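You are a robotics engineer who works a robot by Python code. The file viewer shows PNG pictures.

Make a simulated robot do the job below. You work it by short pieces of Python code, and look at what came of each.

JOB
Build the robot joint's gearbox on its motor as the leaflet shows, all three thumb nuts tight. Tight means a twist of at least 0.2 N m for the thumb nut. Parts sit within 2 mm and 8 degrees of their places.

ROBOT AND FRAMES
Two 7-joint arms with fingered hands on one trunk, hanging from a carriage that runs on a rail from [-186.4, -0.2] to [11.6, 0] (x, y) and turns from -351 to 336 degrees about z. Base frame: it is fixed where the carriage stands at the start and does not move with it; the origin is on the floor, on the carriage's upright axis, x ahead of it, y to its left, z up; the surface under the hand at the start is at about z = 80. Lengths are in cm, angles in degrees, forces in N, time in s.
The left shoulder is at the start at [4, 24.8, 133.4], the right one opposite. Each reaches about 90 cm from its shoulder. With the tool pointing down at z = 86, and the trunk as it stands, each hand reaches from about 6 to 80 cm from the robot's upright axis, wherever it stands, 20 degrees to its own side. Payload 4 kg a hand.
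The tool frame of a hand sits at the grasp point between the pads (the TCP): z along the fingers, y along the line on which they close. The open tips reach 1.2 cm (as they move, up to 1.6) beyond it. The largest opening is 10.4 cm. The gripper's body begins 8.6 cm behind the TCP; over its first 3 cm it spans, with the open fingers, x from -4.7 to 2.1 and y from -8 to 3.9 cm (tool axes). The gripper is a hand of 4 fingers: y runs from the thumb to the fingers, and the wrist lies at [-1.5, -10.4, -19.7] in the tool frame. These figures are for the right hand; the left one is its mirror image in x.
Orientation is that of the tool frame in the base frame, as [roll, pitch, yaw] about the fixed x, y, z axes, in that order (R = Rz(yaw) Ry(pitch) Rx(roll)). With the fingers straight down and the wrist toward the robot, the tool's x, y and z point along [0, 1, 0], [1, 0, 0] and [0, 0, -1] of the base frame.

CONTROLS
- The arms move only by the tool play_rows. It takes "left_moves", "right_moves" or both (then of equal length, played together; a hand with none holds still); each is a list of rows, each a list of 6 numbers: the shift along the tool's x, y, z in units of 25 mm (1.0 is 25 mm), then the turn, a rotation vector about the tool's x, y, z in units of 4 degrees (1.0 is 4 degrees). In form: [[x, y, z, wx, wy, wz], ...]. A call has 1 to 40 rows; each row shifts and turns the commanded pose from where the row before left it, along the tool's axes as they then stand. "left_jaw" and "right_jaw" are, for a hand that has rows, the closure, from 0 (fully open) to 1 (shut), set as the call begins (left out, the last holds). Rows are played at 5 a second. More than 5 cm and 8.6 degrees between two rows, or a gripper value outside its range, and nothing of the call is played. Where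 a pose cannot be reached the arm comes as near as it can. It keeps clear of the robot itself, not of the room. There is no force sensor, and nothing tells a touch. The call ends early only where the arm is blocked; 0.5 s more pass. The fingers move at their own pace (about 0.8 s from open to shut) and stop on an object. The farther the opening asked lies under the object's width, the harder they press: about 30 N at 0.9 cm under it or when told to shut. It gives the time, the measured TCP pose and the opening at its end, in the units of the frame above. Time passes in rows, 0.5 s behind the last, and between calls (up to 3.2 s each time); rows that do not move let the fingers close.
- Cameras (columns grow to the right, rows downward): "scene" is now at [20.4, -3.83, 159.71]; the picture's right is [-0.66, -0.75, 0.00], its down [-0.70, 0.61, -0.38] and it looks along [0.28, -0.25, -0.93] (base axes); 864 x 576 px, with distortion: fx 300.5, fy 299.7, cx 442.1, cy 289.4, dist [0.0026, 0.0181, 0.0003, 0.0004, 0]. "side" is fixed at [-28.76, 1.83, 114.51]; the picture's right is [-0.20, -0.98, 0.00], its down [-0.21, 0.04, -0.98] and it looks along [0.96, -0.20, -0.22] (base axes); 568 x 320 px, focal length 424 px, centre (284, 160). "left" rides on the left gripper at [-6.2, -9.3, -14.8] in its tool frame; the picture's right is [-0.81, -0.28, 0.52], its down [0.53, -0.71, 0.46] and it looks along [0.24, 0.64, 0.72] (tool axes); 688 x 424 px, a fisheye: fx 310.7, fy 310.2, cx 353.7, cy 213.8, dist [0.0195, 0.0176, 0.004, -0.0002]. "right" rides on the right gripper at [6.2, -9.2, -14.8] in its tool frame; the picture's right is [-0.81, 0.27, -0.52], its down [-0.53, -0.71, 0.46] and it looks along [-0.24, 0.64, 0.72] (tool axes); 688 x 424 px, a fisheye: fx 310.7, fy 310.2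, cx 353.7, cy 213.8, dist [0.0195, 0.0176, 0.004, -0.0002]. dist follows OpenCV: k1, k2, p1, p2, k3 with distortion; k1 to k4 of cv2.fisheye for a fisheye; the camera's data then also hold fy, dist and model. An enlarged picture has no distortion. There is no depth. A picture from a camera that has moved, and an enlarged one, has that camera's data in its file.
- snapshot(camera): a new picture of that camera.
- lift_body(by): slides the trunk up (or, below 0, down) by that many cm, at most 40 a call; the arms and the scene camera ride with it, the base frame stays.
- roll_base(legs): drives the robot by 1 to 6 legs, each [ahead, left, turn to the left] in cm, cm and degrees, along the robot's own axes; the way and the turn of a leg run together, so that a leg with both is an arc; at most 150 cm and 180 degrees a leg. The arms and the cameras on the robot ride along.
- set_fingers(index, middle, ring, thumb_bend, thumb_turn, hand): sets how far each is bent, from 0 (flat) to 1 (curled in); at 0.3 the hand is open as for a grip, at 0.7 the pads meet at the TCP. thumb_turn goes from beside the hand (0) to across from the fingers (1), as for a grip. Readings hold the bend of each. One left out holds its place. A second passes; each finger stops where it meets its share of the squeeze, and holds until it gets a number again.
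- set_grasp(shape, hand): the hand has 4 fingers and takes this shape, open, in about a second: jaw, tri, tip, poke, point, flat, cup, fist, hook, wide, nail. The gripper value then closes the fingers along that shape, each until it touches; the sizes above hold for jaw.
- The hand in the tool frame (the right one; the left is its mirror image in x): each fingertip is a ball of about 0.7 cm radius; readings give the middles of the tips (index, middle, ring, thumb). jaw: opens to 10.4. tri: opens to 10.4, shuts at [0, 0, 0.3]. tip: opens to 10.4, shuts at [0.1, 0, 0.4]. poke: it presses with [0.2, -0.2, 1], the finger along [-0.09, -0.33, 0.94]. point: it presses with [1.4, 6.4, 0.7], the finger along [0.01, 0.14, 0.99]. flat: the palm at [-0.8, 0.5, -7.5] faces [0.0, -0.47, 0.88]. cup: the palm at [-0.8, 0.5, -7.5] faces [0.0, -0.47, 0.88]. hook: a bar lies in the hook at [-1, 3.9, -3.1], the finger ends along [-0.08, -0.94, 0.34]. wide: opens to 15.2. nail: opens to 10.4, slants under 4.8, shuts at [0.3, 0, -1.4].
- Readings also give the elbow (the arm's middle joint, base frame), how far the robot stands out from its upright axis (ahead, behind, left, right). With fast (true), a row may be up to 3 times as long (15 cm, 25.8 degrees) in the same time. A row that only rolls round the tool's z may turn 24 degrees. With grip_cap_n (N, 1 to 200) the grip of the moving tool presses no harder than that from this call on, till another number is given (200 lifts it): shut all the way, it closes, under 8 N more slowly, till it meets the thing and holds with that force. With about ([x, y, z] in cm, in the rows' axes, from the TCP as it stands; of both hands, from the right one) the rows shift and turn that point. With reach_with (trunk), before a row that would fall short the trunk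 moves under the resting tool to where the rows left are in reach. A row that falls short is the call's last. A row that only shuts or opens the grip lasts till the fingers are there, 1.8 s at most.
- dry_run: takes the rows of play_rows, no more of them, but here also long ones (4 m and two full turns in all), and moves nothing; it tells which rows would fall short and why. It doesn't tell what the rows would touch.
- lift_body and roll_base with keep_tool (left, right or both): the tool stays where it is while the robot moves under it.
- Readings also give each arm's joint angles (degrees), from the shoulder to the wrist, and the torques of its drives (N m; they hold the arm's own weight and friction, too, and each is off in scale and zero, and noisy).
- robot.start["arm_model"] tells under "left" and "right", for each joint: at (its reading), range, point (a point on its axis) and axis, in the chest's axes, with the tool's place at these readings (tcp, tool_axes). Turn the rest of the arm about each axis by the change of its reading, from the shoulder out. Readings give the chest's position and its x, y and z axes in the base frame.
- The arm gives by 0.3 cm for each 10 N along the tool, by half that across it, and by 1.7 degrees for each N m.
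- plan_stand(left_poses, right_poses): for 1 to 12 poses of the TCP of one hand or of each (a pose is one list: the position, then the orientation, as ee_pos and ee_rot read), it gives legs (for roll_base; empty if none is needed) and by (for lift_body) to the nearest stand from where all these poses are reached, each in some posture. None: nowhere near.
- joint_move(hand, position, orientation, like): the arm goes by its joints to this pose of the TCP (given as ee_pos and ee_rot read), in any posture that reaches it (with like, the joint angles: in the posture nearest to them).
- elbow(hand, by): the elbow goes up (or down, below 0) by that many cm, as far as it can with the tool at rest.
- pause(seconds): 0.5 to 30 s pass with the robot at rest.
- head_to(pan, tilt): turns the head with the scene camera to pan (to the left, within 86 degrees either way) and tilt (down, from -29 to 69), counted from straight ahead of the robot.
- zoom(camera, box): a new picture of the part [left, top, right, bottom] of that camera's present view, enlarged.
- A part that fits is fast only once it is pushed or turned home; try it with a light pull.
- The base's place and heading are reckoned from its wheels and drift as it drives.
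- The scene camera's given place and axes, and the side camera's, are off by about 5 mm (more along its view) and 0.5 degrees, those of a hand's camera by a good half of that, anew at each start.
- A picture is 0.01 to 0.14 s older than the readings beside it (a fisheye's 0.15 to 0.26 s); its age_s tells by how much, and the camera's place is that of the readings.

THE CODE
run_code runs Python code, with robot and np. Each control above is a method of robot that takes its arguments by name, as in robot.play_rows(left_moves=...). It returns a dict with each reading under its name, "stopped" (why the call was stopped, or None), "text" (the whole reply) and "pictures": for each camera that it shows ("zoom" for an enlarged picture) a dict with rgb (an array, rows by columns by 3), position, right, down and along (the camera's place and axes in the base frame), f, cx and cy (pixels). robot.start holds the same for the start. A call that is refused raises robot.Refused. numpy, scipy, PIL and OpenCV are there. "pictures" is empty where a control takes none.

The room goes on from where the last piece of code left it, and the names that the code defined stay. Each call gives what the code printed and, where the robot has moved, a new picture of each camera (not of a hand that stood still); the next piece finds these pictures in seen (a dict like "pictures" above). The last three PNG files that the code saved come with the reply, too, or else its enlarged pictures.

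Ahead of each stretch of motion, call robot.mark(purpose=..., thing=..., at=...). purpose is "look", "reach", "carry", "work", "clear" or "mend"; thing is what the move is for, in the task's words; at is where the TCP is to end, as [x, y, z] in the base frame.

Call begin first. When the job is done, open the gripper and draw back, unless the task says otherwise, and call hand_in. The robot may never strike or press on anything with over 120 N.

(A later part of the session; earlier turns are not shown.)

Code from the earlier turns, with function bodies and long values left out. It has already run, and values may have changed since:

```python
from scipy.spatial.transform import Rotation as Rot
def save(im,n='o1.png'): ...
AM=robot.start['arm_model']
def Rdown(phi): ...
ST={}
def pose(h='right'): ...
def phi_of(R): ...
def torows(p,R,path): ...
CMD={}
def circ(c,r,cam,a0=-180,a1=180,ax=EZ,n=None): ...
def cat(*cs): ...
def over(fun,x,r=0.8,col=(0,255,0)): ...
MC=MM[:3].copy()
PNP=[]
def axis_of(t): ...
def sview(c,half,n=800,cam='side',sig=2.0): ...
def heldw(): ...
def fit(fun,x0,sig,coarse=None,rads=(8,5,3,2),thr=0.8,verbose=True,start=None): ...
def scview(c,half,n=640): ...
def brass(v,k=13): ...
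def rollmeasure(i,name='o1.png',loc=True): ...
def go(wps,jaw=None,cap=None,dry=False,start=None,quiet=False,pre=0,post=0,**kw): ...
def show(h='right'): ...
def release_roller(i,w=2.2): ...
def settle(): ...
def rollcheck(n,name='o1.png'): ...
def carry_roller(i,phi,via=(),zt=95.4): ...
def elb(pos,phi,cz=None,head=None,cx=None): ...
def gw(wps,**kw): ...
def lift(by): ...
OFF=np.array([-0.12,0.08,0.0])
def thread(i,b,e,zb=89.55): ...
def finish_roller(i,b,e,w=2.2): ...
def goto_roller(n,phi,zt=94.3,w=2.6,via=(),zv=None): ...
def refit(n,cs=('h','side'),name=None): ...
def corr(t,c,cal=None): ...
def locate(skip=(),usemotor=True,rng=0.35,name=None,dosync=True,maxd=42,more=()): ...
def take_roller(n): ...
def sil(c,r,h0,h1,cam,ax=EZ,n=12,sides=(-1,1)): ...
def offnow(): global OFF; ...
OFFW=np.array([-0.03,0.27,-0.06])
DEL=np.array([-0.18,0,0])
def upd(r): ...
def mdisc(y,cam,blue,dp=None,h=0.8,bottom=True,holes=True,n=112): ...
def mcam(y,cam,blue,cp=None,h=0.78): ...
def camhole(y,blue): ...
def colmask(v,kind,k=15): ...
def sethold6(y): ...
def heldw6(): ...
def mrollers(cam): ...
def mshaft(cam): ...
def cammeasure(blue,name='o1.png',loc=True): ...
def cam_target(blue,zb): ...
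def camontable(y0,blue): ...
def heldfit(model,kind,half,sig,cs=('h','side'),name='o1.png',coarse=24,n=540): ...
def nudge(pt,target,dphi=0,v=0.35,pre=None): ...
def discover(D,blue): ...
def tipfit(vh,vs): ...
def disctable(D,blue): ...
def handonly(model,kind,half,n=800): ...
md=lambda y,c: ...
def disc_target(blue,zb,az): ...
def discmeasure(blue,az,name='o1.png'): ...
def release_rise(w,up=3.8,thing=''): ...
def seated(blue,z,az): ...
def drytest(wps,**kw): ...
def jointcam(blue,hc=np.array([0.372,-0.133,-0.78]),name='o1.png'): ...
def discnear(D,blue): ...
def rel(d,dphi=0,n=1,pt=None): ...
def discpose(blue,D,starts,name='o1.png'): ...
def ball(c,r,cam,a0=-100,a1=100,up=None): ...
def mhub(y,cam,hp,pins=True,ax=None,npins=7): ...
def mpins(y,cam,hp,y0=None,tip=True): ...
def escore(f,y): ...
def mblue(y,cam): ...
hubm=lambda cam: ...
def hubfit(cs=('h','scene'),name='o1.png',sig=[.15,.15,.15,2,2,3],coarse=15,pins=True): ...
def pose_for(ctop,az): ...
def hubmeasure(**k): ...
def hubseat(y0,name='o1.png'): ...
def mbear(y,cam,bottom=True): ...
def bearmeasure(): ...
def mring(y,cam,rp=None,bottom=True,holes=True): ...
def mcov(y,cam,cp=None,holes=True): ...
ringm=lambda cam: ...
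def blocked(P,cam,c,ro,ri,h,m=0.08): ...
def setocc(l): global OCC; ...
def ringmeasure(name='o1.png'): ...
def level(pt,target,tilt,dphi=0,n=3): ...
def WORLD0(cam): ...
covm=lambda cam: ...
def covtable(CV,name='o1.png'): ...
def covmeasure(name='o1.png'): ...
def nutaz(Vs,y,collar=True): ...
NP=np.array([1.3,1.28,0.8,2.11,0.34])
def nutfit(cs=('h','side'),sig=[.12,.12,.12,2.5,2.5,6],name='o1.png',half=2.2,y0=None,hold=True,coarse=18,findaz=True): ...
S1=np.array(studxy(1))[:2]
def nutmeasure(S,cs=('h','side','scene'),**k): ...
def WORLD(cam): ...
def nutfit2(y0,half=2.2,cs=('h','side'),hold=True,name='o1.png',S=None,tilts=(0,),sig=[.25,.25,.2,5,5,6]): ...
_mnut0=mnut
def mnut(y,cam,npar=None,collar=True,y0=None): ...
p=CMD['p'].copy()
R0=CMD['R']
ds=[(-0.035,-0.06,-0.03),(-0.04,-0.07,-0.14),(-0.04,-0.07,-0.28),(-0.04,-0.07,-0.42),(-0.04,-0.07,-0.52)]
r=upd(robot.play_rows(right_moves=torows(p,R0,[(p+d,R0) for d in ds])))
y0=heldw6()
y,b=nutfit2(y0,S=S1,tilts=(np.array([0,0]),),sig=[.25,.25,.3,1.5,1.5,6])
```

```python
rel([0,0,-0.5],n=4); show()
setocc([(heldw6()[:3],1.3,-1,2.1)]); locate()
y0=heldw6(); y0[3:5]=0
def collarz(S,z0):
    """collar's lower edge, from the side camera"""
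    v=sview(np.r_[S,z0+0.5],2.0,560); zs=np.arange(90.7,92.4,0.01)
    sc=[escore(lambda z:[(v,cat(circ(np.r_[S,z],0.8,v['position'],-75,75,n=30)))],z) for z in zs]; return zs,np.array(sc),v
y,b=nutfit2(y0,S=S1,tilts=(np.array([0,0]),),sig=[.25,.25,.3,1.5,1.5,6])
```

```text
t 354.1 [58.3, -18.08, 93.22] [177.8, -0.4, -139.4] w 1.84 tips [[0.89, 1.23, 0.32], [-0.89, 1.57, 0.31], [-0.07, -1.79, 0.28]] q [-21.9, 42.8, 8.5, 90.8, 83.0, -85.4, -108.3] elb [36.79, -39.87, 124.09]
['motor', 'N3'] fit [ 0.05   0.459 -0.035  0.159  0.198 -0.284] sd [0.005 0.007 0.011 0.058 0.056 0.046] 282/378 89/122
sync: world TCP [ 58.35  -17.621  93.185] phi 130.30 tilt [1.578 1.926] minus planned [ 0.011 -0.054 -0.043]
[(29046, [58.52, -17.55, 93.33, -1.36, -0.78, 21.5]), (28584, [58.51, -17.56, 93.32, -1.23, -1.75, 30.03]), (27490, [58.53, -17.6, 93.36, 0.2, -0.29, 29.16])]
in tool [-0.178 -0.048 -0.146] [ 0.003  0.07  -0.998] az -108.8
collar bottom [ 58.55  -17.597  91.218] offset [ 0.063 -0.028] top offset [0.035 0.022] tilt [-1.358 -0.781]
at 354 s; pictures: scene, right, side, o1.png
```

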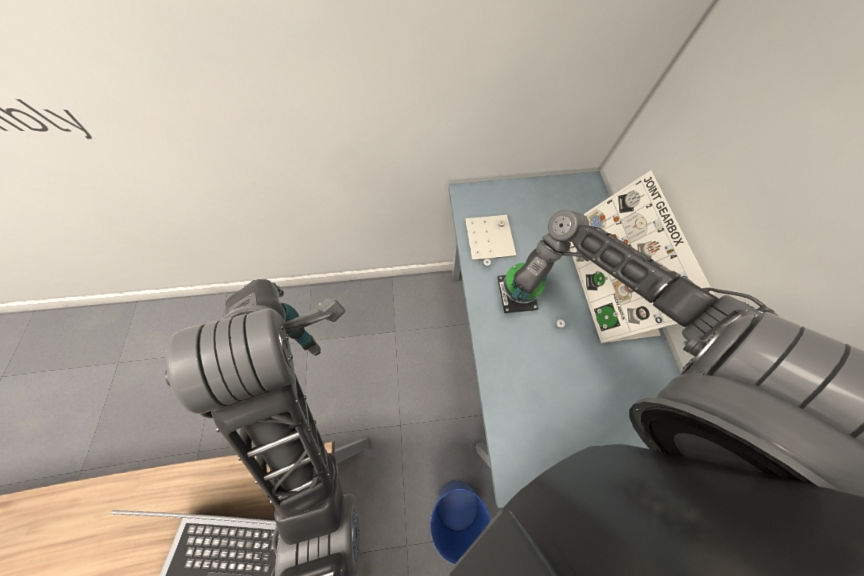

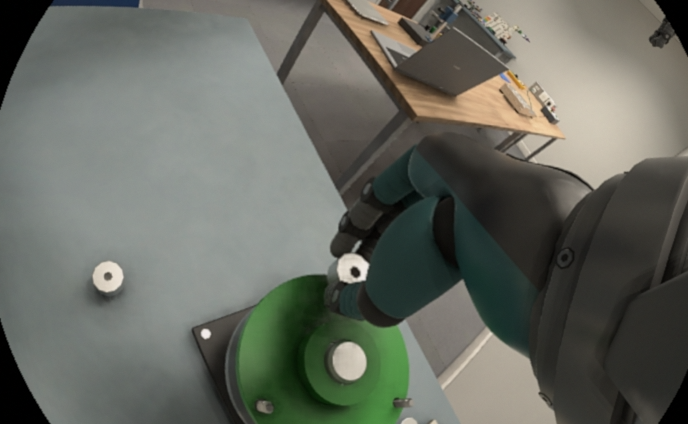

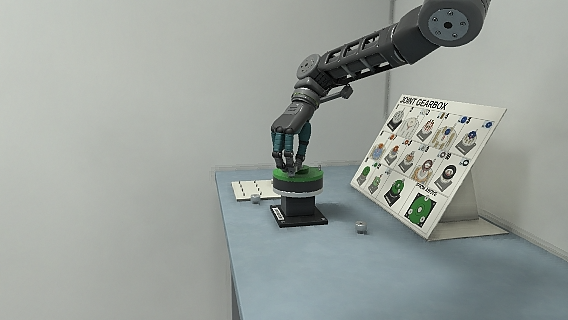

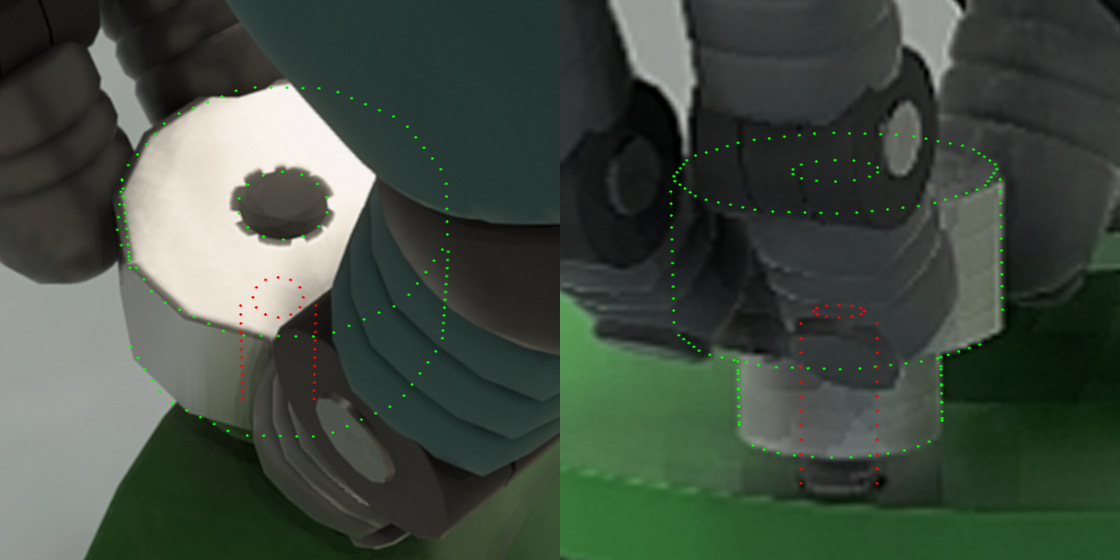

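```python
print(OFFW,DEL)
rows=[]
for e in PNP:
    pr,Rr_=e['read']; pw,Rw=e['world']
    if e['t']>150 and np.linalg.norm(pw[:2]-MC[:2])<8 and pw[2]>88:
        rows.append((phi_of(Rw),*(pw-pr),e['t']))
rows=np.array(rows); rows[:,0]=(rows[:,0]+130)%360-130
for ph_ in np.unique(np.round(rows[:,0]/8)):
    k=np.round(rows[:,0]/8)==ph_; print('%5.0f'%rows[k,0].mean(),np.round(rows[k,1:4].mean(0),2),k.sum(),rows[k,4].min())
def spinpath(S,ph1,dz=0.0,wmax=12.,acc=5.,d=None,R1=None,comp=True):
    """poses for a roll about the upright axis through S, to phi=ph1"""
    p0=CMD['p'].copy(); R0=CMD['R'].copy(); ph0=PH[0]; tot=ph1-ph0; n=int(np.ceil(abs(tot)/wmax+wmax/acc-1)); k=np.arange(n)+0.5
    w=np.minimum(np.minimum(k,n-k)*acc+acc*0.3,wmax); s=np.cumsum(w)/w.sum(); out=[]; c=np.r_[S,p0[2]]
    for si in s:
        Rz=Rot.from_euler('z',tot*si,degrees=True).as_matrix(); out.append((c+Rz@(p0-c)+[0,0,dz*si],Rz@R0))
    return out
def toread(path):
    """rows for a path of world poses, allowing for the offset that turns with the tool"""
    return torows(CMD['p']-CMD['R']@DEL,CMD['R'],[(p-R@DEL,R) for p,R in path])
PH=[phi_of(CMD['R'])]
for ph1 in (-100,-130,-160):
    d=robot.dry_run(right_moves=toread(spinpath(S1,ph1,-0.3))); print(ph1,d['text'].split('right fingertips')[0][:300])
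```

```text
[-0.03  0.27 -0.06] [-0.18  0.    0.  ]
  -70 [-0.37  0.17 -0.03] 9 217.1
   -1 [-0.04  0.1  -0.04] 4 196.6
   63 [0.07 0.3  0.05] 7 268.3
   70 [ 0.12  0.32 -0.01] 9 254.5
   79 [ 0.13  0.31 -0.02] 5 329.2
  118 [-0.    0.5   0.03] 3 164.7
  129 [-0.01  0.51  0.  ] 13 239.0
-100 every row is in reach

-130 every row is in reach

-160 right hand would fall short: row 23, 24, 25, 26 (row 23: the arm would meet the robot's body; short by 0.1 cm and 4.0 degrees; another posture of the arm reaches the last pose; with reach_with the robot looks for a place from which the rows are in reach)
at 354 s; pictures: scene, side
```

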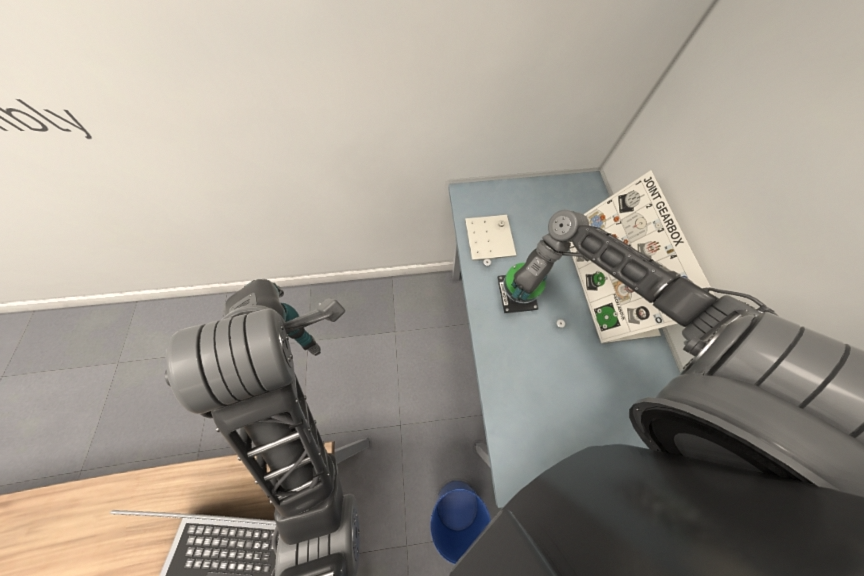

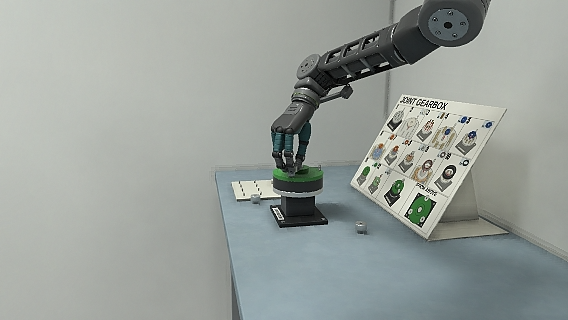

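```python
A_=[];B_=[]
for ph_ in np.unique(np.round(rows[:,0]/8)):
    k=np.round(rows[:,0]/8)==ph_; R_=Rdown(rows[k,0].mean()); A_+=[np.r_[1,0,R_[0,:2]],np.r_[0,1,R_[1,:2]]]; B_+=list(rows[k,1:3].mean(0))
s=np.linalg.lstsq(np.array(A_),np.array(B_),rcond=None)[0]; print(s,np.round(np.array(A_)@s-B_,2))
OFFW=np.r_[s[:2],-0.01]; DEL=np.r_[s[2:],0]; offnow()
def play(path,fast=True,dry=True,**k):
    rws=toread(path)
    if dry:
        d=robot.dry_run(right_moves=rws)
        if 'every row is in reach' not in d['text']: raise RuntimeError(d['text'].split('right fingertips')[0])
    t0=ST['clock']; r=upd(robot.play_rows(right_moves=rws,fast=fast,**k)); CMD['p'],CMD['R']=path[-1]
    PH[0]=PH[1] if len(PH)>1 else PH[0]; del PH[1:]
    print(len(rws),'rows %.1fs'%(ST['clock']-t0),'stopped',r.get('stopped'),'read+OFF err',pose()[0]+OFF-CMD['p'],'phi %.1f'%phi_of(pose()[1])); show()
    if r.get('stopped') or 'short' in r['text']: print(r['text'][:600])
    return r
robot.mark(purpose='work',thing='thumb nut 1',at=list(map(float,np.r_[S1,92.9])))
path=spinpath(S1,-110,-0.27); PH.append(-110.)
r=play(path); settle()
setocc([(heldw6()[:3],1.3,-1,2.1)]); locate()
y0=np.r_[S1,93.1,0,0,0]
y,b=nutfit2(y0,S=S1,tilts=(np.array([0,0]),),sig=[.1,.1,.3,1,1,6])
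```

```text
[-0.145  0.317 -0.232  0.078] [ 0.04 -0.01 -0.03 -0.02  0.03 -0.02 -0.02 -0.01 -0.04  0.04  0.03 -0.   -0.    0.02]
22 rows 5.5s stopped None read+OFF err [0.001 0.046 0.176] phi -109.9
 t 359.6 [58.99, -17.94, 93.1] [177.6, -0.7, -19.9] w 1.72 tips [[0.78, 1.27, 0.41], [-0.89, 1.57, 0.31], [-0.07, -1.79, 0.28]] q [-6.8, -1.4, 15.2, 98.5, -32.8, -114.8, 121.7] elb [27.96, -18.74, 114.35]
['motor', 'N1'] fit [-0.329  0.261 -0.035 -0.188  0.217  0.177] sd [0.006 0.007 0.012 0.058 0.056 0.054] 330/379 64/122
sync: world TCP [ 58.661 -17.679  93.065] phi -109.74 tilt [-2.65   0.462] minus planned [ 0.061 -0.016  0.15 ]
[(26180, [58.46, -17.58, 93.2, 0.58, 0.79, 6.98]), (22398, [58.45, -17.64, 93.19, 0.13, 0.73, 7.7]), (21994, [58.38, -17.69, 93.06, -0.68, 0.32, -21.24])]
in tool [-0.223 -0.016 -0.139] [ 0.024  0.051 -0.998] az 116.7
collar bottom [ 58.428 -17.561  91.091] offset [-0.059  0.009] top offset [-0.03  -0.012] tilt [0.577 0.792]
at 360 s; pictures: scene, right, side, o1.png
```

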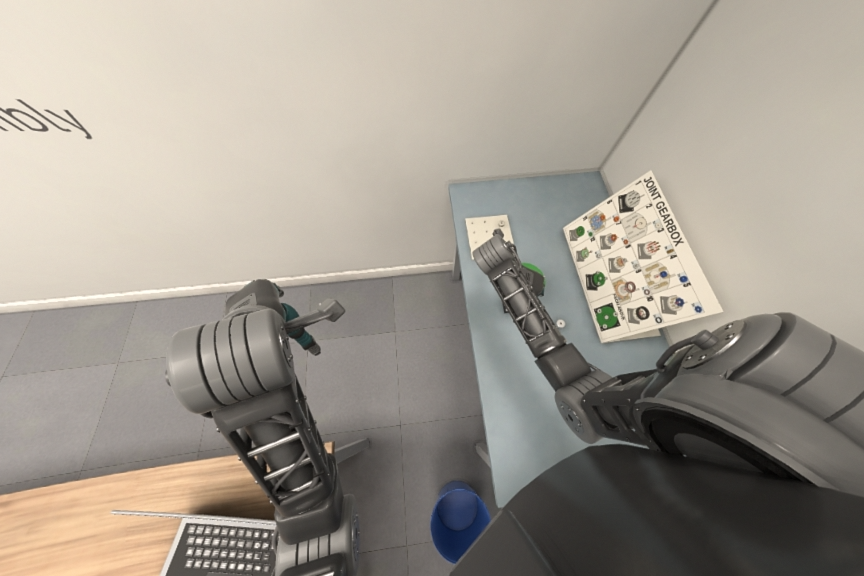

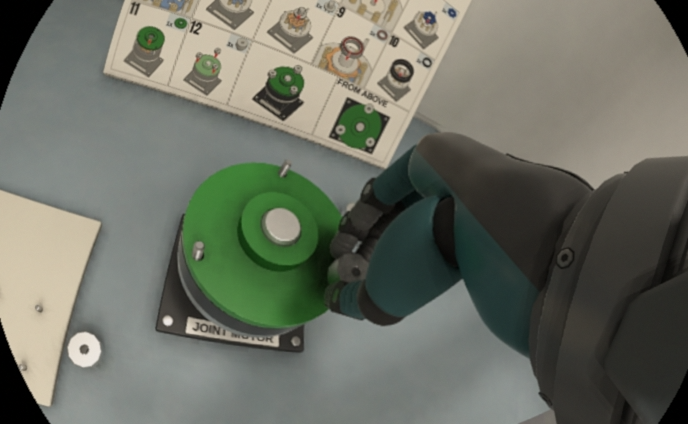

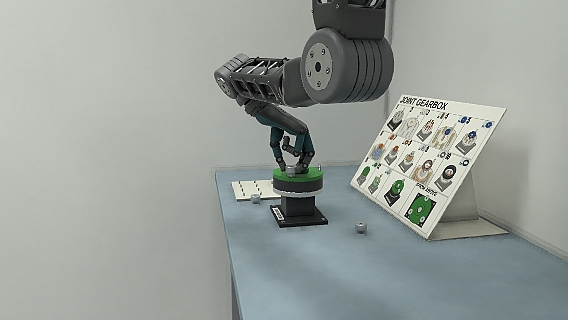

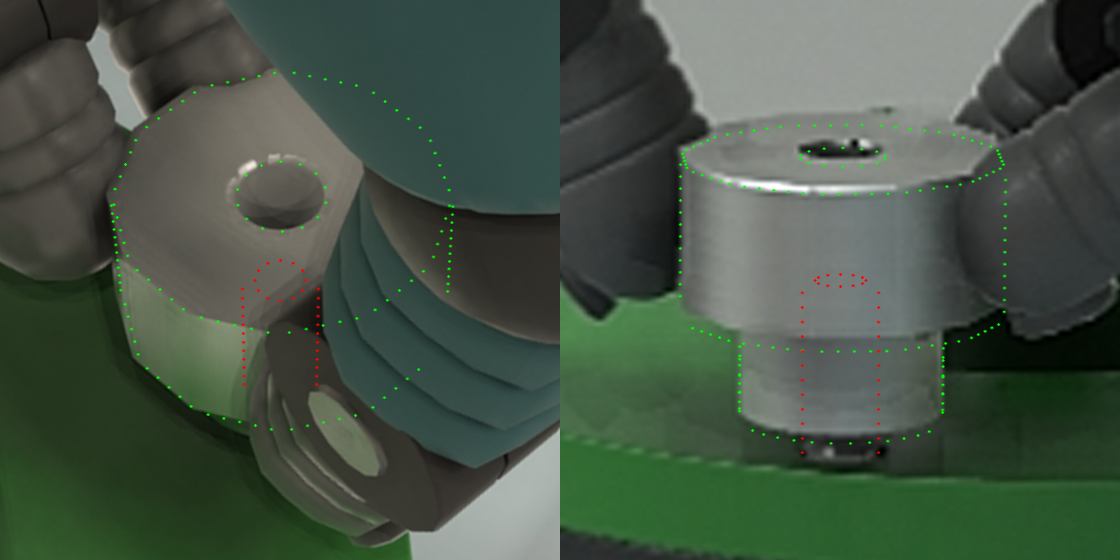

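```python
def nutz(S,z0,name='o2.png',rng=0.25):
    """height of the nut's top, from the side camera alone"""
    v=sview(np.r_[S,z0-1.1],2.0,560); cam=v['position']
    def m(z):
        c=np.array([S[0]+0.2*z[1],S[1]+0.98*z[1],z[0]])
        return [(v,cat(circ(c-[0,0,2.11],0.8,cam,-75,75,n=30),circ(c-[0,0,1.29],1.27,cam,-60,60,n=30),circ(c,1.26,cam,120,240,n=30),circ(c,0.36,cam,n=20),sil(c,0.8,-2.0,-1.55,cam,n=8)))]
    zs=np.arange(z0-rng,z0+rng,0.01); sc=[escore(m,[z,0]) for z in zs]; z=fit(m,[zs[np.argmax(sc)],0],[.05,.05],rads=(4,3,2),thr=0.5,verbose=False)
    if name: save(over(m,z)[0],name)
    print('nut top %.3f gap %.3f side %.3f'%(z[0],z[0]-2.11-90.8,z[1])); return z[0]
zn=nutz(S1,93.25)
GS=np.array([0.06,-0.05,-0.1])
def backpath(S,ph1,zn,up=0.8,wmax=20.,acc=7.,corr=(0,0,0)):
    p0=CMD['p'].copy(); R0=CMD['R'].copy(); ph0=PH[0]; tot=ph1-ph0; n=int(np.ceil(abs(tot)/wmax+wmax/acc-1)); k=np.arange(n)+0.5
    w=np.minimum(np.minimum(k,n-k)*acc+acc*0.3,wmax); s=np.r_[0,np.cumsum(w)/w.sum(),1,1]
    tilt=Rot.from_matrix(R0@Rdown(ph0).T).as_rotvec(); e0=p0-(np.r_[S,zn]-Rdown(ph0)@GS); out=[]; m=len(s)
    for j,si in enumerate(s):
        ph=ph0+tot*si; Rr=Rdown(ph); fade=max(0,1-j/6); h=min(up,0.12+0.3*j,[0,0.08,0.35,0.65,up][min(m-1-j,4)])
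        out.append((np.r_[S,zn+h]-Rr@GS+e0*fade+np.array(corr)*min(1,j/(m-4)),Rot.from_rotvec(tilt*fade).as_matrix()@Rr))
    return out
for ph1 in (200,215,225):
    d=robot.dry_run(right_moves=toread(backpath(S1,ph1,zn))); print(ph1,d['text'].split('right fingertips')[0][:300])
```

```text
nut top 93.263 gap 0.353 side -0.006
200 every row is in reach

215 every row is in reach

225 every row is in reach
at 360 s; pictures: scene, side, o2.png
```

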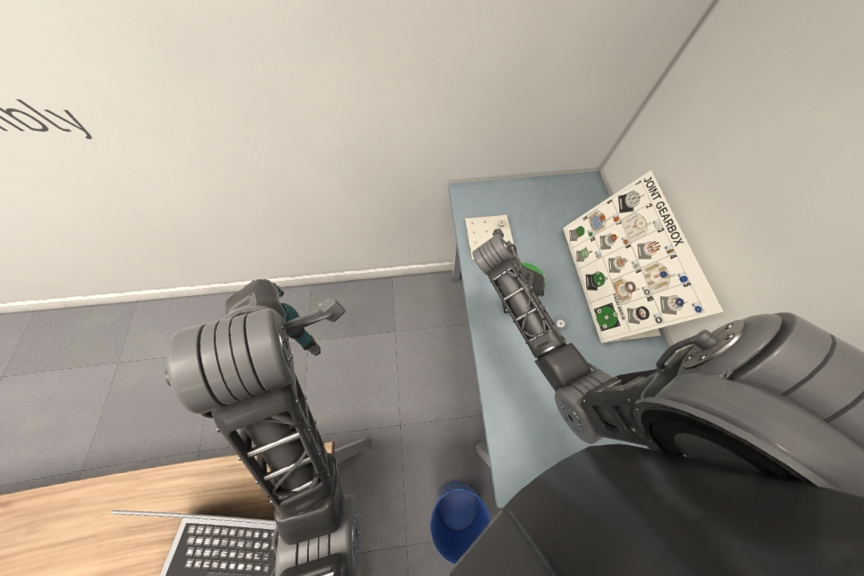

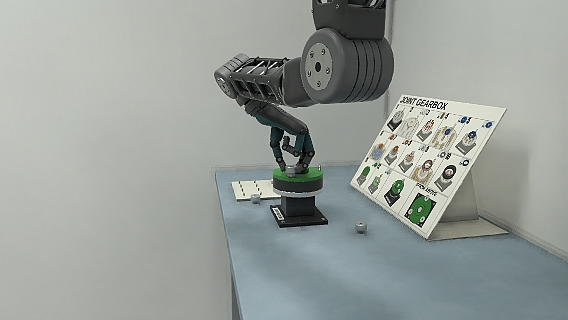

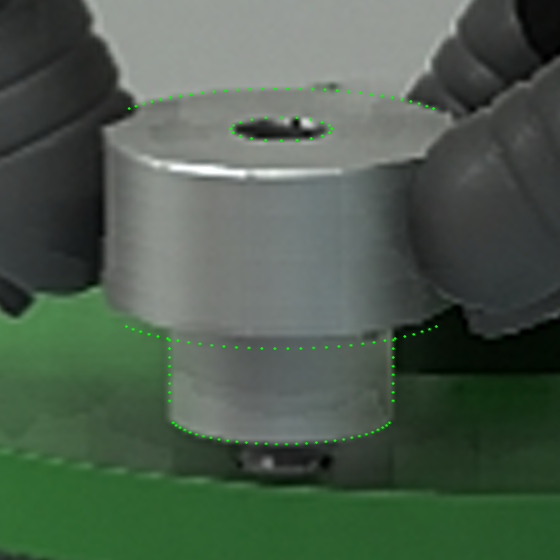

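```python
NP[1]=1.23
path=backpath(S1,215,zn,corr=(0,0,0.1)); PH.append(215.)
r=play(path,right_jaw=1-3.7/10.4); settle()
setocc([(np.r_[S1,zn],1.3,-1,2.1)]); locate()
print('nut in tool',CMD['R'].T@(np.r_[S1,zn]-CMD['p']))
y,b=nutfit2(np.r_[S1,zn,0,0,7],S=S1,hold=False,half=3.2,sig=[.05,.05,.1,.5,.5,6])
```

```text
22 rows 5.3s stopped None read+OFF err [-0.083 -0.088 -0.043] phi -145.0
 t 365.4 [58.67, -18.1, 93.23] [179.9, 0.1, -55.0] w 3.62 tips [[0.88, 2.42, 0.34], [-0.89, 2.4, 0.36], [0.03, -2.62, 0.3]] q [15.9, 61.2, -50.5, 92.3, -106.7, 96.3, 24.1] elb [49.76, -36.68, 130.47]
['motor', 'N3'] fit [-0.321  0.495 -0.094  0.007  0.305 -0.298] sd [0.004 0.006 0.011 0.059 0.051 0.045] 305/369 114/122
sync: world TCP [ 58.349 -17.595  93.146] phi -145.30 tilt [0.033 0.444] minus planned [-0.063 -0.046 -0.118]
nut in tool [ 0.057 -0.127 -0.119]
[(38770, [58.51, -17.57, 93.26, -0.1, -0.01, 9.18]), (38747, [58.51, -17.57, 93.26, -0.1, -0.03, 9.18]), (38184, [58.51, -17.57, 93.26, -0.23, -0.04, -2.29])]
collar bottom [ 58.51  -17.576  91.153] offset [ 0.023 -0.006] top offset [ 0.022 -0.002] tilt [-0.099 -0.012]
at 366 s; pictures: scene, right, side, o1.png
```

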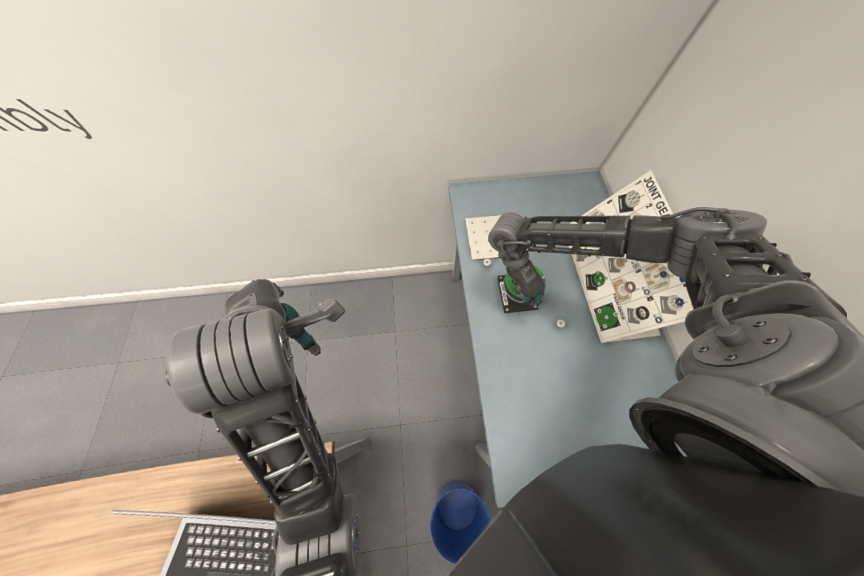

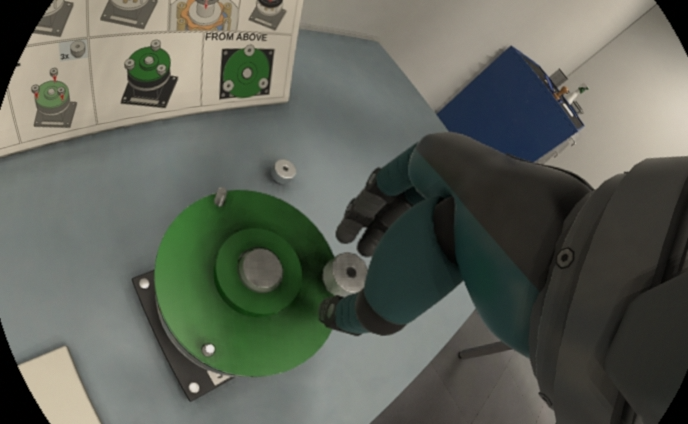

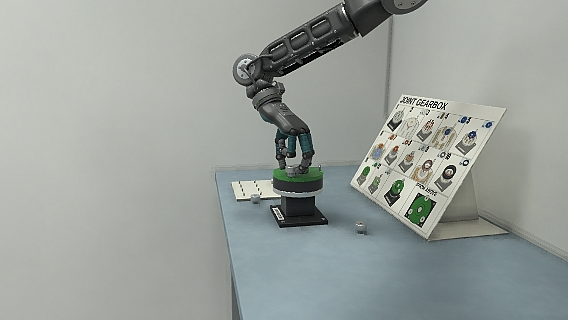

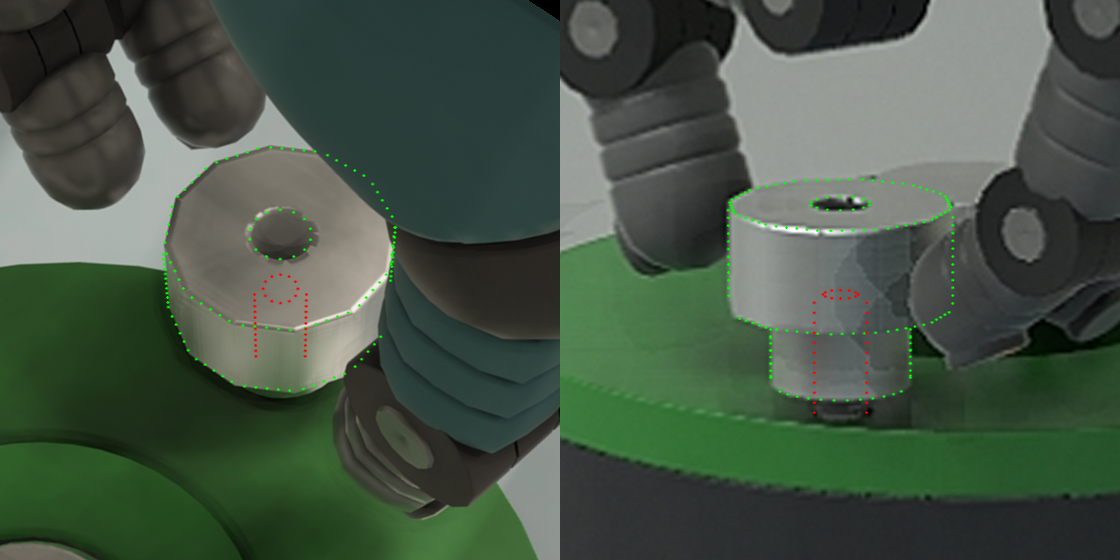

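```python
for ph1 in (-120,-140):
    d=robot.dry_run(right_moves=toread(spinpath(S1,ph1,-0.09))); print(ph1,d['text'][:900]); 
print([k for k in d.keys()])
for ph1 in (260,300,340,400):
    d=robot.dry_run(right_moves=toread(spinpath(S1,ph1,0))); print(ph1,d['text'].split('right fingertips')[0][:300])
m=AM['right']; print(np.round(m['point'],1),np.round(m['axis'],2),m['at'])
```

```text
-120 every row is in reach
right fingertips at the last pose, as now bent (base frame): [[58.2, -20.6, 92.8], [56.7, -19.7, 92.8], [56.9, -16.1, 98.8], [60.1, -15.6, 92.9]]
-140 right hand would fall short: row 30, 31 (row 30: the arm would meet the robot's body; short by 0.0 cm and 5.0 degrees; another posture of the arm reaches the last pose; with reach_with the robot looks for a place from which the rows are in reach)
right fingertips at the last pose, as now bent (base frame): [[57.3, -20.3, 92.8], [56.2, -18.9, 92.8], [57.6, -15.6, 98.8], [60.8, -16.3, 92.9]]
['stopped', 'text', 'right hand would fall short', 'right fingertips at the last pose, as now bent (base frame)', 'pictures']
260 every row is in reach

300 every row is in reach

340 right hand would fall short: row 12 (row 12: joint 3, 5 at its end (1 is at the shoulder); short by 0.3 cm and 6.0 degrees; another posture of the arm reaches the last pose; with reach_with the robot looks for a place from which the rows are in reach)

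400 right hand would fall short: row 11, 12, 13, 14, 15, 16, 17 (row 11: joint 3, 5 at its end (1 is at the shoulder); short by 0.1 cm and 6.0 degrees; another posture of the arm reaches the last pose; with reach_with the robot looks for a place from which the rows are in reach)

[[  4.  -17.6   0. ]
 [  4.  -24.8   0. ]
 [  4.4 -34.5  -1.2]
 [  8.2 -57.   -3.4]
 [ 17.2 -50.   -0.7]
 [ 31.  -31.2   4.5]
 [ 34.3 -31.2   0.1]] [[ 0.   -1.    0.  ]
 [-0.96  0.   -0.29]
 [ 0.04 -0.99 -0.12]
 [-0.19 -0.13  0.97]
 [ 0.58  0.79  0.22]
 [ 0.64 -0.6   0.48]
 [ 0.6  -0.   -0.8 ]] [16.69, 82.62, -5.52, 141.78, 64.99, -79.99, 53.04]
at 366 s; pictures: scene, side
```

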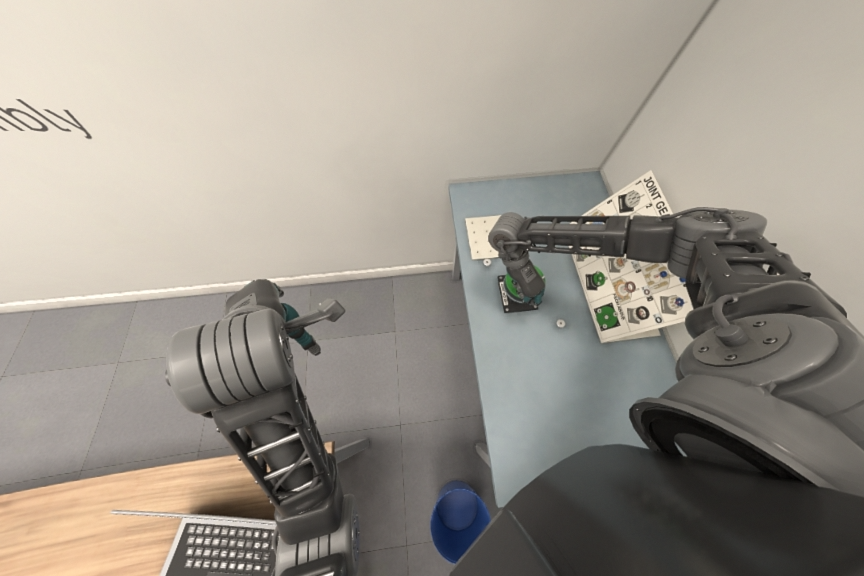

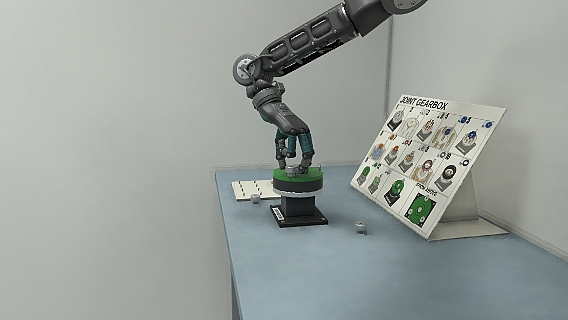

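```python
def stroke(S,ph1,cap,dz=None,wmax=13.):
    dz=-0.1*(PH[0]-ph1)/360 if dz is None else dz
    path=[(CMD['p'].copy(),CMD['R'].copy())]+spinpath(S,ph1,dz,wmax=wmax); PH.append(float(ph1))
    return play(path,right_jaw=1.0,grip_cap_n=cap)
r=stroke(S1,-120,8); settle()
setocc([(np.r_[S1,zn],1.3,-1,2.1)]); locate()
zn=nutz(S1,zn-0.09); print('nut in tool',CMD['R'].T@(np.r_[S1,zn]-CMD['p']))
```

```text
29 rows 7.0s stopped None read+OFF err [ 0.023  0.137 -0.071] phi -120.1
 t 372.9 [58.78, -17.88, 92.99] [179.7, 0.4, -30.1] w 1.84 tips [[0.88, 1.35, 0.45], [-0.9, 1.44, 0.3], [0.06, -1.79, 0.31]] q [-2.9, -6.8, 23.2, 97.5, -35.2, -115.5, 123.6] elb [28.09, -15.24, 114.17]
['motor', 'N1', 'N3'] fit [-0.388  0.237  0.089 -0.067  0.231 -0.165] sd [0.004 0.005 0.008 0.033 0.032 0.024] 332/377 54/122 111/122
sync: world TCP [ 58.392 -17.643  93.099] phi -120.26 tilt [-0.175  0.641] minus planned [0.019 0.008 0.047]
nut top 93.172 gap 0.262 side -0.007
nut in tool [ 0.045 -0.11  -0.074]
at 373 s; pictures: scene, right, side, o2.png
```

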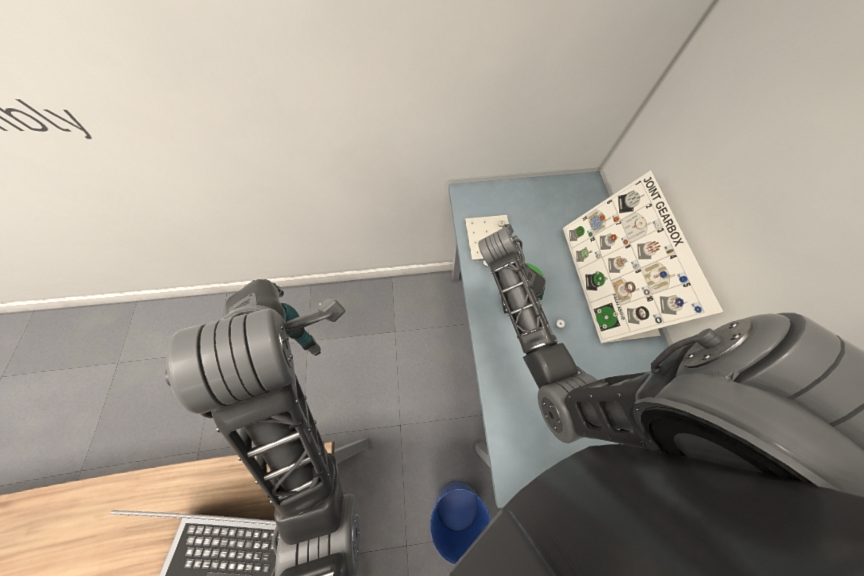

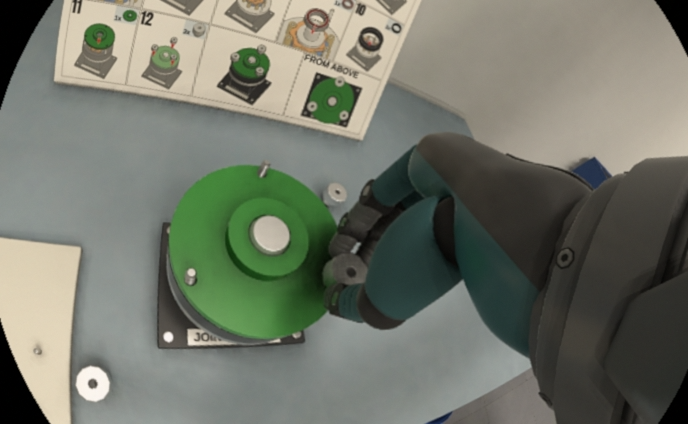

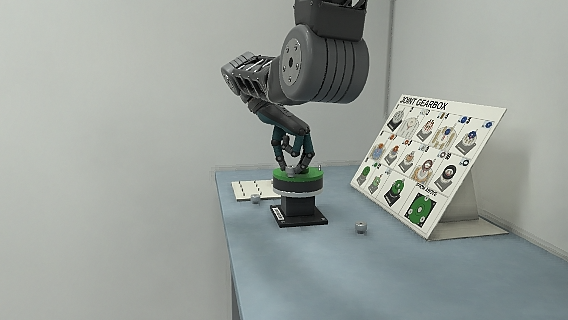

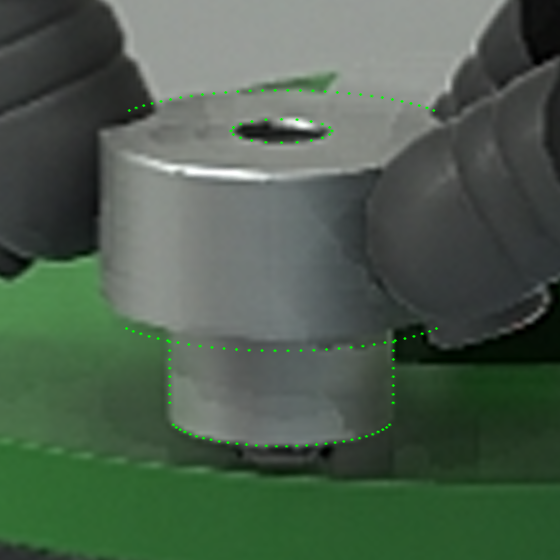

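```python
def cycle(S,zn,ph0,ph1,cap=8,corr=(0,0,0),look_=True):
    path=backpath(S,ph0,zn,corr=corr); PH.append(float(ph0)); play(path,right_jaw=1-3.7/10.4)
    if look_:
        settle(); setocc([(np.r_[S,zn],1.3,-1,2.1)]); locate(); e=CMD['R'].T@(np.r_[S,zn]-CMD['p']); print('nut in tool',e)
        if np.linalg.norm((e-GS)[:2])>0.35 or abs(e[2]-GS[2])>0.3: raise RuntimeError('off centre')
    stroke(S,ph1,cap); settle(); z=zn-0.1*(ph0-ph1)/360
    setocc([(np.r_[S,z],1.3,-1,2.1)]); locate(); z=nutz(S,z); print('nut in tool',CMD['R'].T@(np.r_[S,z]-CMD['p'])); return z
zn=cycle(S1,zn,260,-110)
```

```text
24 rows 5.6s stopped None read+OFF err [0.024 0.107 0.145] phi -99.6
 t 379.0 [58.83, -17.78, 93.23] [-179.7, -0.6, -9.6] w 3.74 tips [[0.89, 2.52, 0.48], [-0.86, 2.65, 0.4], [-0.02, -2.72, 0.36]] q [19.2, 62.2, -61.6, 103.7, -131.3, 99.5, -1.8] elb [50.34, -36.52, 130.89]
['motor', 'N1'] fit [-0.37   0.189 -0.016 -0.15   0.164  0.14 ] sd [0.006 0.007 0.012 0.058 0.055 0.054] 344/380 68/122
sync: world TCP [ 58.45  -17.571  93.204] phi -99.56 tilt [-0.036 -0.362] minus planned [0.031 0.037 0.132]
nut in tool [ 0.036 -0.007  0.033]
32 rows 7.6s stopped None read+OFF err [-0.01  -0.352  0.087] phi -110.1
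 t 387.1 [58.83, -18.24, 93.2] [-179.5, -0.2, -20.1] w 1.77 tips [[1.01, 1.18, 0.42], [-0.93, 1.53, 0.28], [-0.15, -1.96, 0.2]] q [-9.1, 1.3, 14.2, 101.2, -26.3, -115.3, 123.8] elb [27.55, -20.42, 114.33]
['motor', 'N1'] fit [-0.435  0.438 -0.072 -0.047  0.189  0.137] sd [0.006 0.007 0.012 0.058 0.057 0.054] 324/377 66/122
sync: world TCP [ 58.375 -17.832  93.138] phi -109.86 tilt [ 0.133 -0.195] minus planned [-0.076 -0.268  0.036]
nut top 93.078 gap 0.168 side -0.003
nut in tool [ 0.016 -0.285  0.061]
at 388 s; pictures: scene, right, side, o2.png
```

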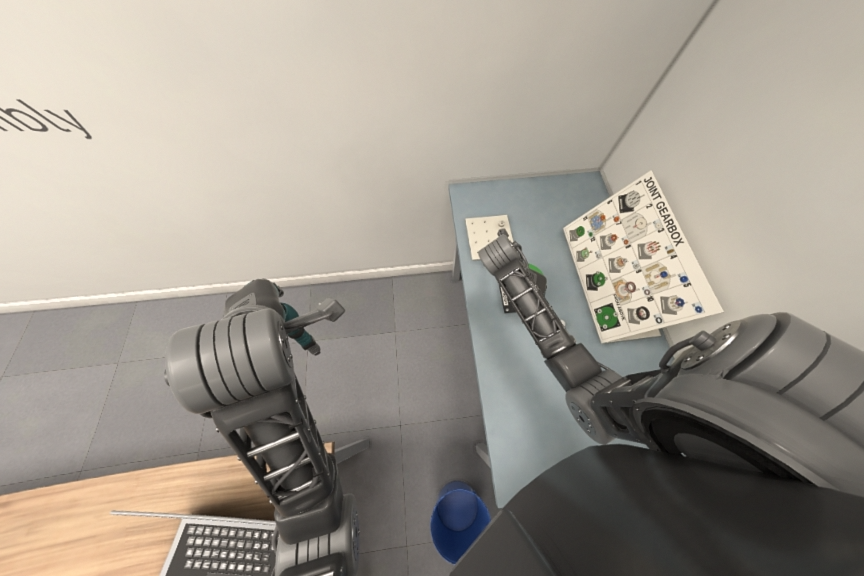

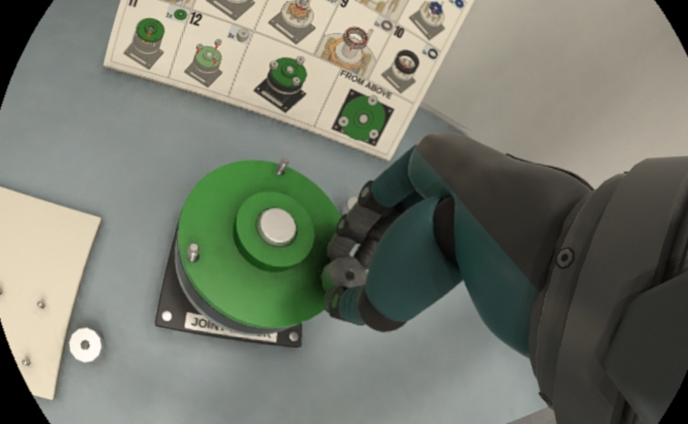

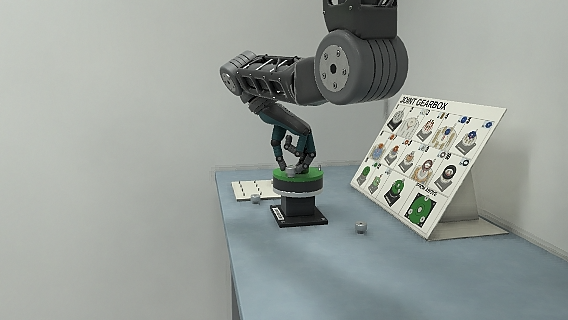

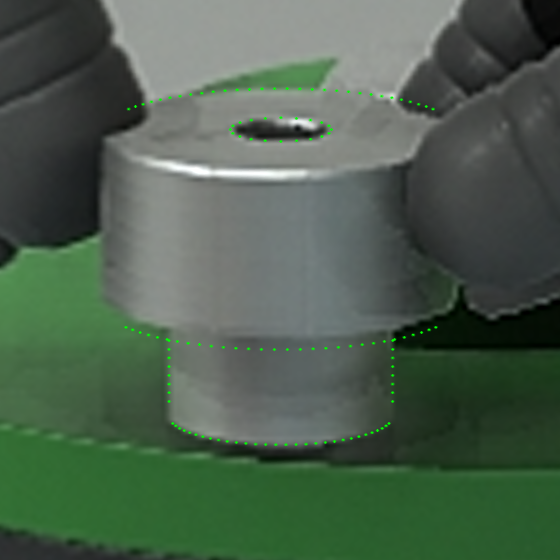

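```python
def softsync(g=0.35):
    e=PNP[-1]; p0,R0=e['cmd']; pw,Rw=e['world']; CMD['p']=p0+g*(pw-p0); CMD['R']=Rot.from_rotvec(g*Rot.from_matrix(Rw@R0.T).as_rotvec()).as_matrix()@R0
    PH[0]=PH[0]+(phi_of(CMD['R'])-PH[0]+180)%360-180
softsync()
def cycle(S,zn,ph0,ph1,cap=8,corr=(0,0,0),look_=True):
    path=backpath(S,ph0,zn,corr=corr); PH.append(float(ph0)); play(path,right_jaw=1-3.7/10.4)
    if look_:
        settle(); setocc([(np.r_[S,zn],1.3,-1,2.1)]); locate(); e=CMD['R'].T@(np.r_[S,zn]-CMD['p']); print('nut in tool',e); softsync()
        if np.linalg.norm((e-GS)[:2])>0.35 or abs(e[2]-GS[2])>0.3: raise RuntimeError('off centre')
    stroke(S,ph1,cap); settle(); z=zn-0.1*(ph0-ph1)/360
    setocc([(np.r_[S,z],1.3,-1,2.1)]); locate(); z=nutz(S,z); print('nut in tool',CMD['R'].T@(np.r_[S,z]-CMD['p'])); softsync(); return z
zn=cycle(S1,zn,260,-105)
```

```text
24 rows 5.5s stopped None read+OFF err [-0.026  0.16   0.061] phi -100.2
 t 393.1 [58.78, -17.73, 93.05] [-179.8, -0.3, -10.2] w 3.74 tips [[0.94, 2.66, 0.39], [-0.95, 2.68, 0.4], [-0.01, -2.72, 0.29]] q [19.6, 61.9, -61.8, 103.0, -130.7, 99.5, -1.7] elb [50.4, -36.29, 130.77]
['motor', 'N1'] fit [-0.3    0.309 -0.07  -0.035  0.074  0.172] sd [0.006 0.007 0.012 0.055 0.057 0.053] 324/380 61/122
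sync: world TCP [ 58.48  -17.421  92.99 ] phi -100.13 tilt [ 0.109 -0.257] minus planned [0.06  0.188 0.012]
nut in tool [ 0.034  0.145 -0.088]
31 rows 7.3s stopped None read+OFF err [0.168 0.182 0.158] phi -105.4
 t 400.9 [59.0, -17.66, 93.05] [-179.6, -0.2, -15.4] w 1.81 tips [[0.87, 1.48, 0.46], [-0.92, 1.74, 0.3], [0.15, -1.56, 0.33]] q [-10.8, 6.2, 9.2, 101.7, -21.4, -115.5, 125.6] elb [28.82, -22.92, 114.76]
['motor', 'N1'] fit [-0.525  0.185  0.004 -0.034  0.15   0.182] sd [0.006 0.007 0.012 0.055 0.056 0.052] 333/379 63/122
sync: world TCP [ 58.465 -17.475  93.024] phi -105.32 tilt [ 0.106 -0.096] minus planned [0.022 0.064 0.144]
nut top 92.978 gap 0.068 side -0.001
nut in tool [0.046 0.086 0.046]
at 401 s; pictures: scene, right, side, o2.png
```

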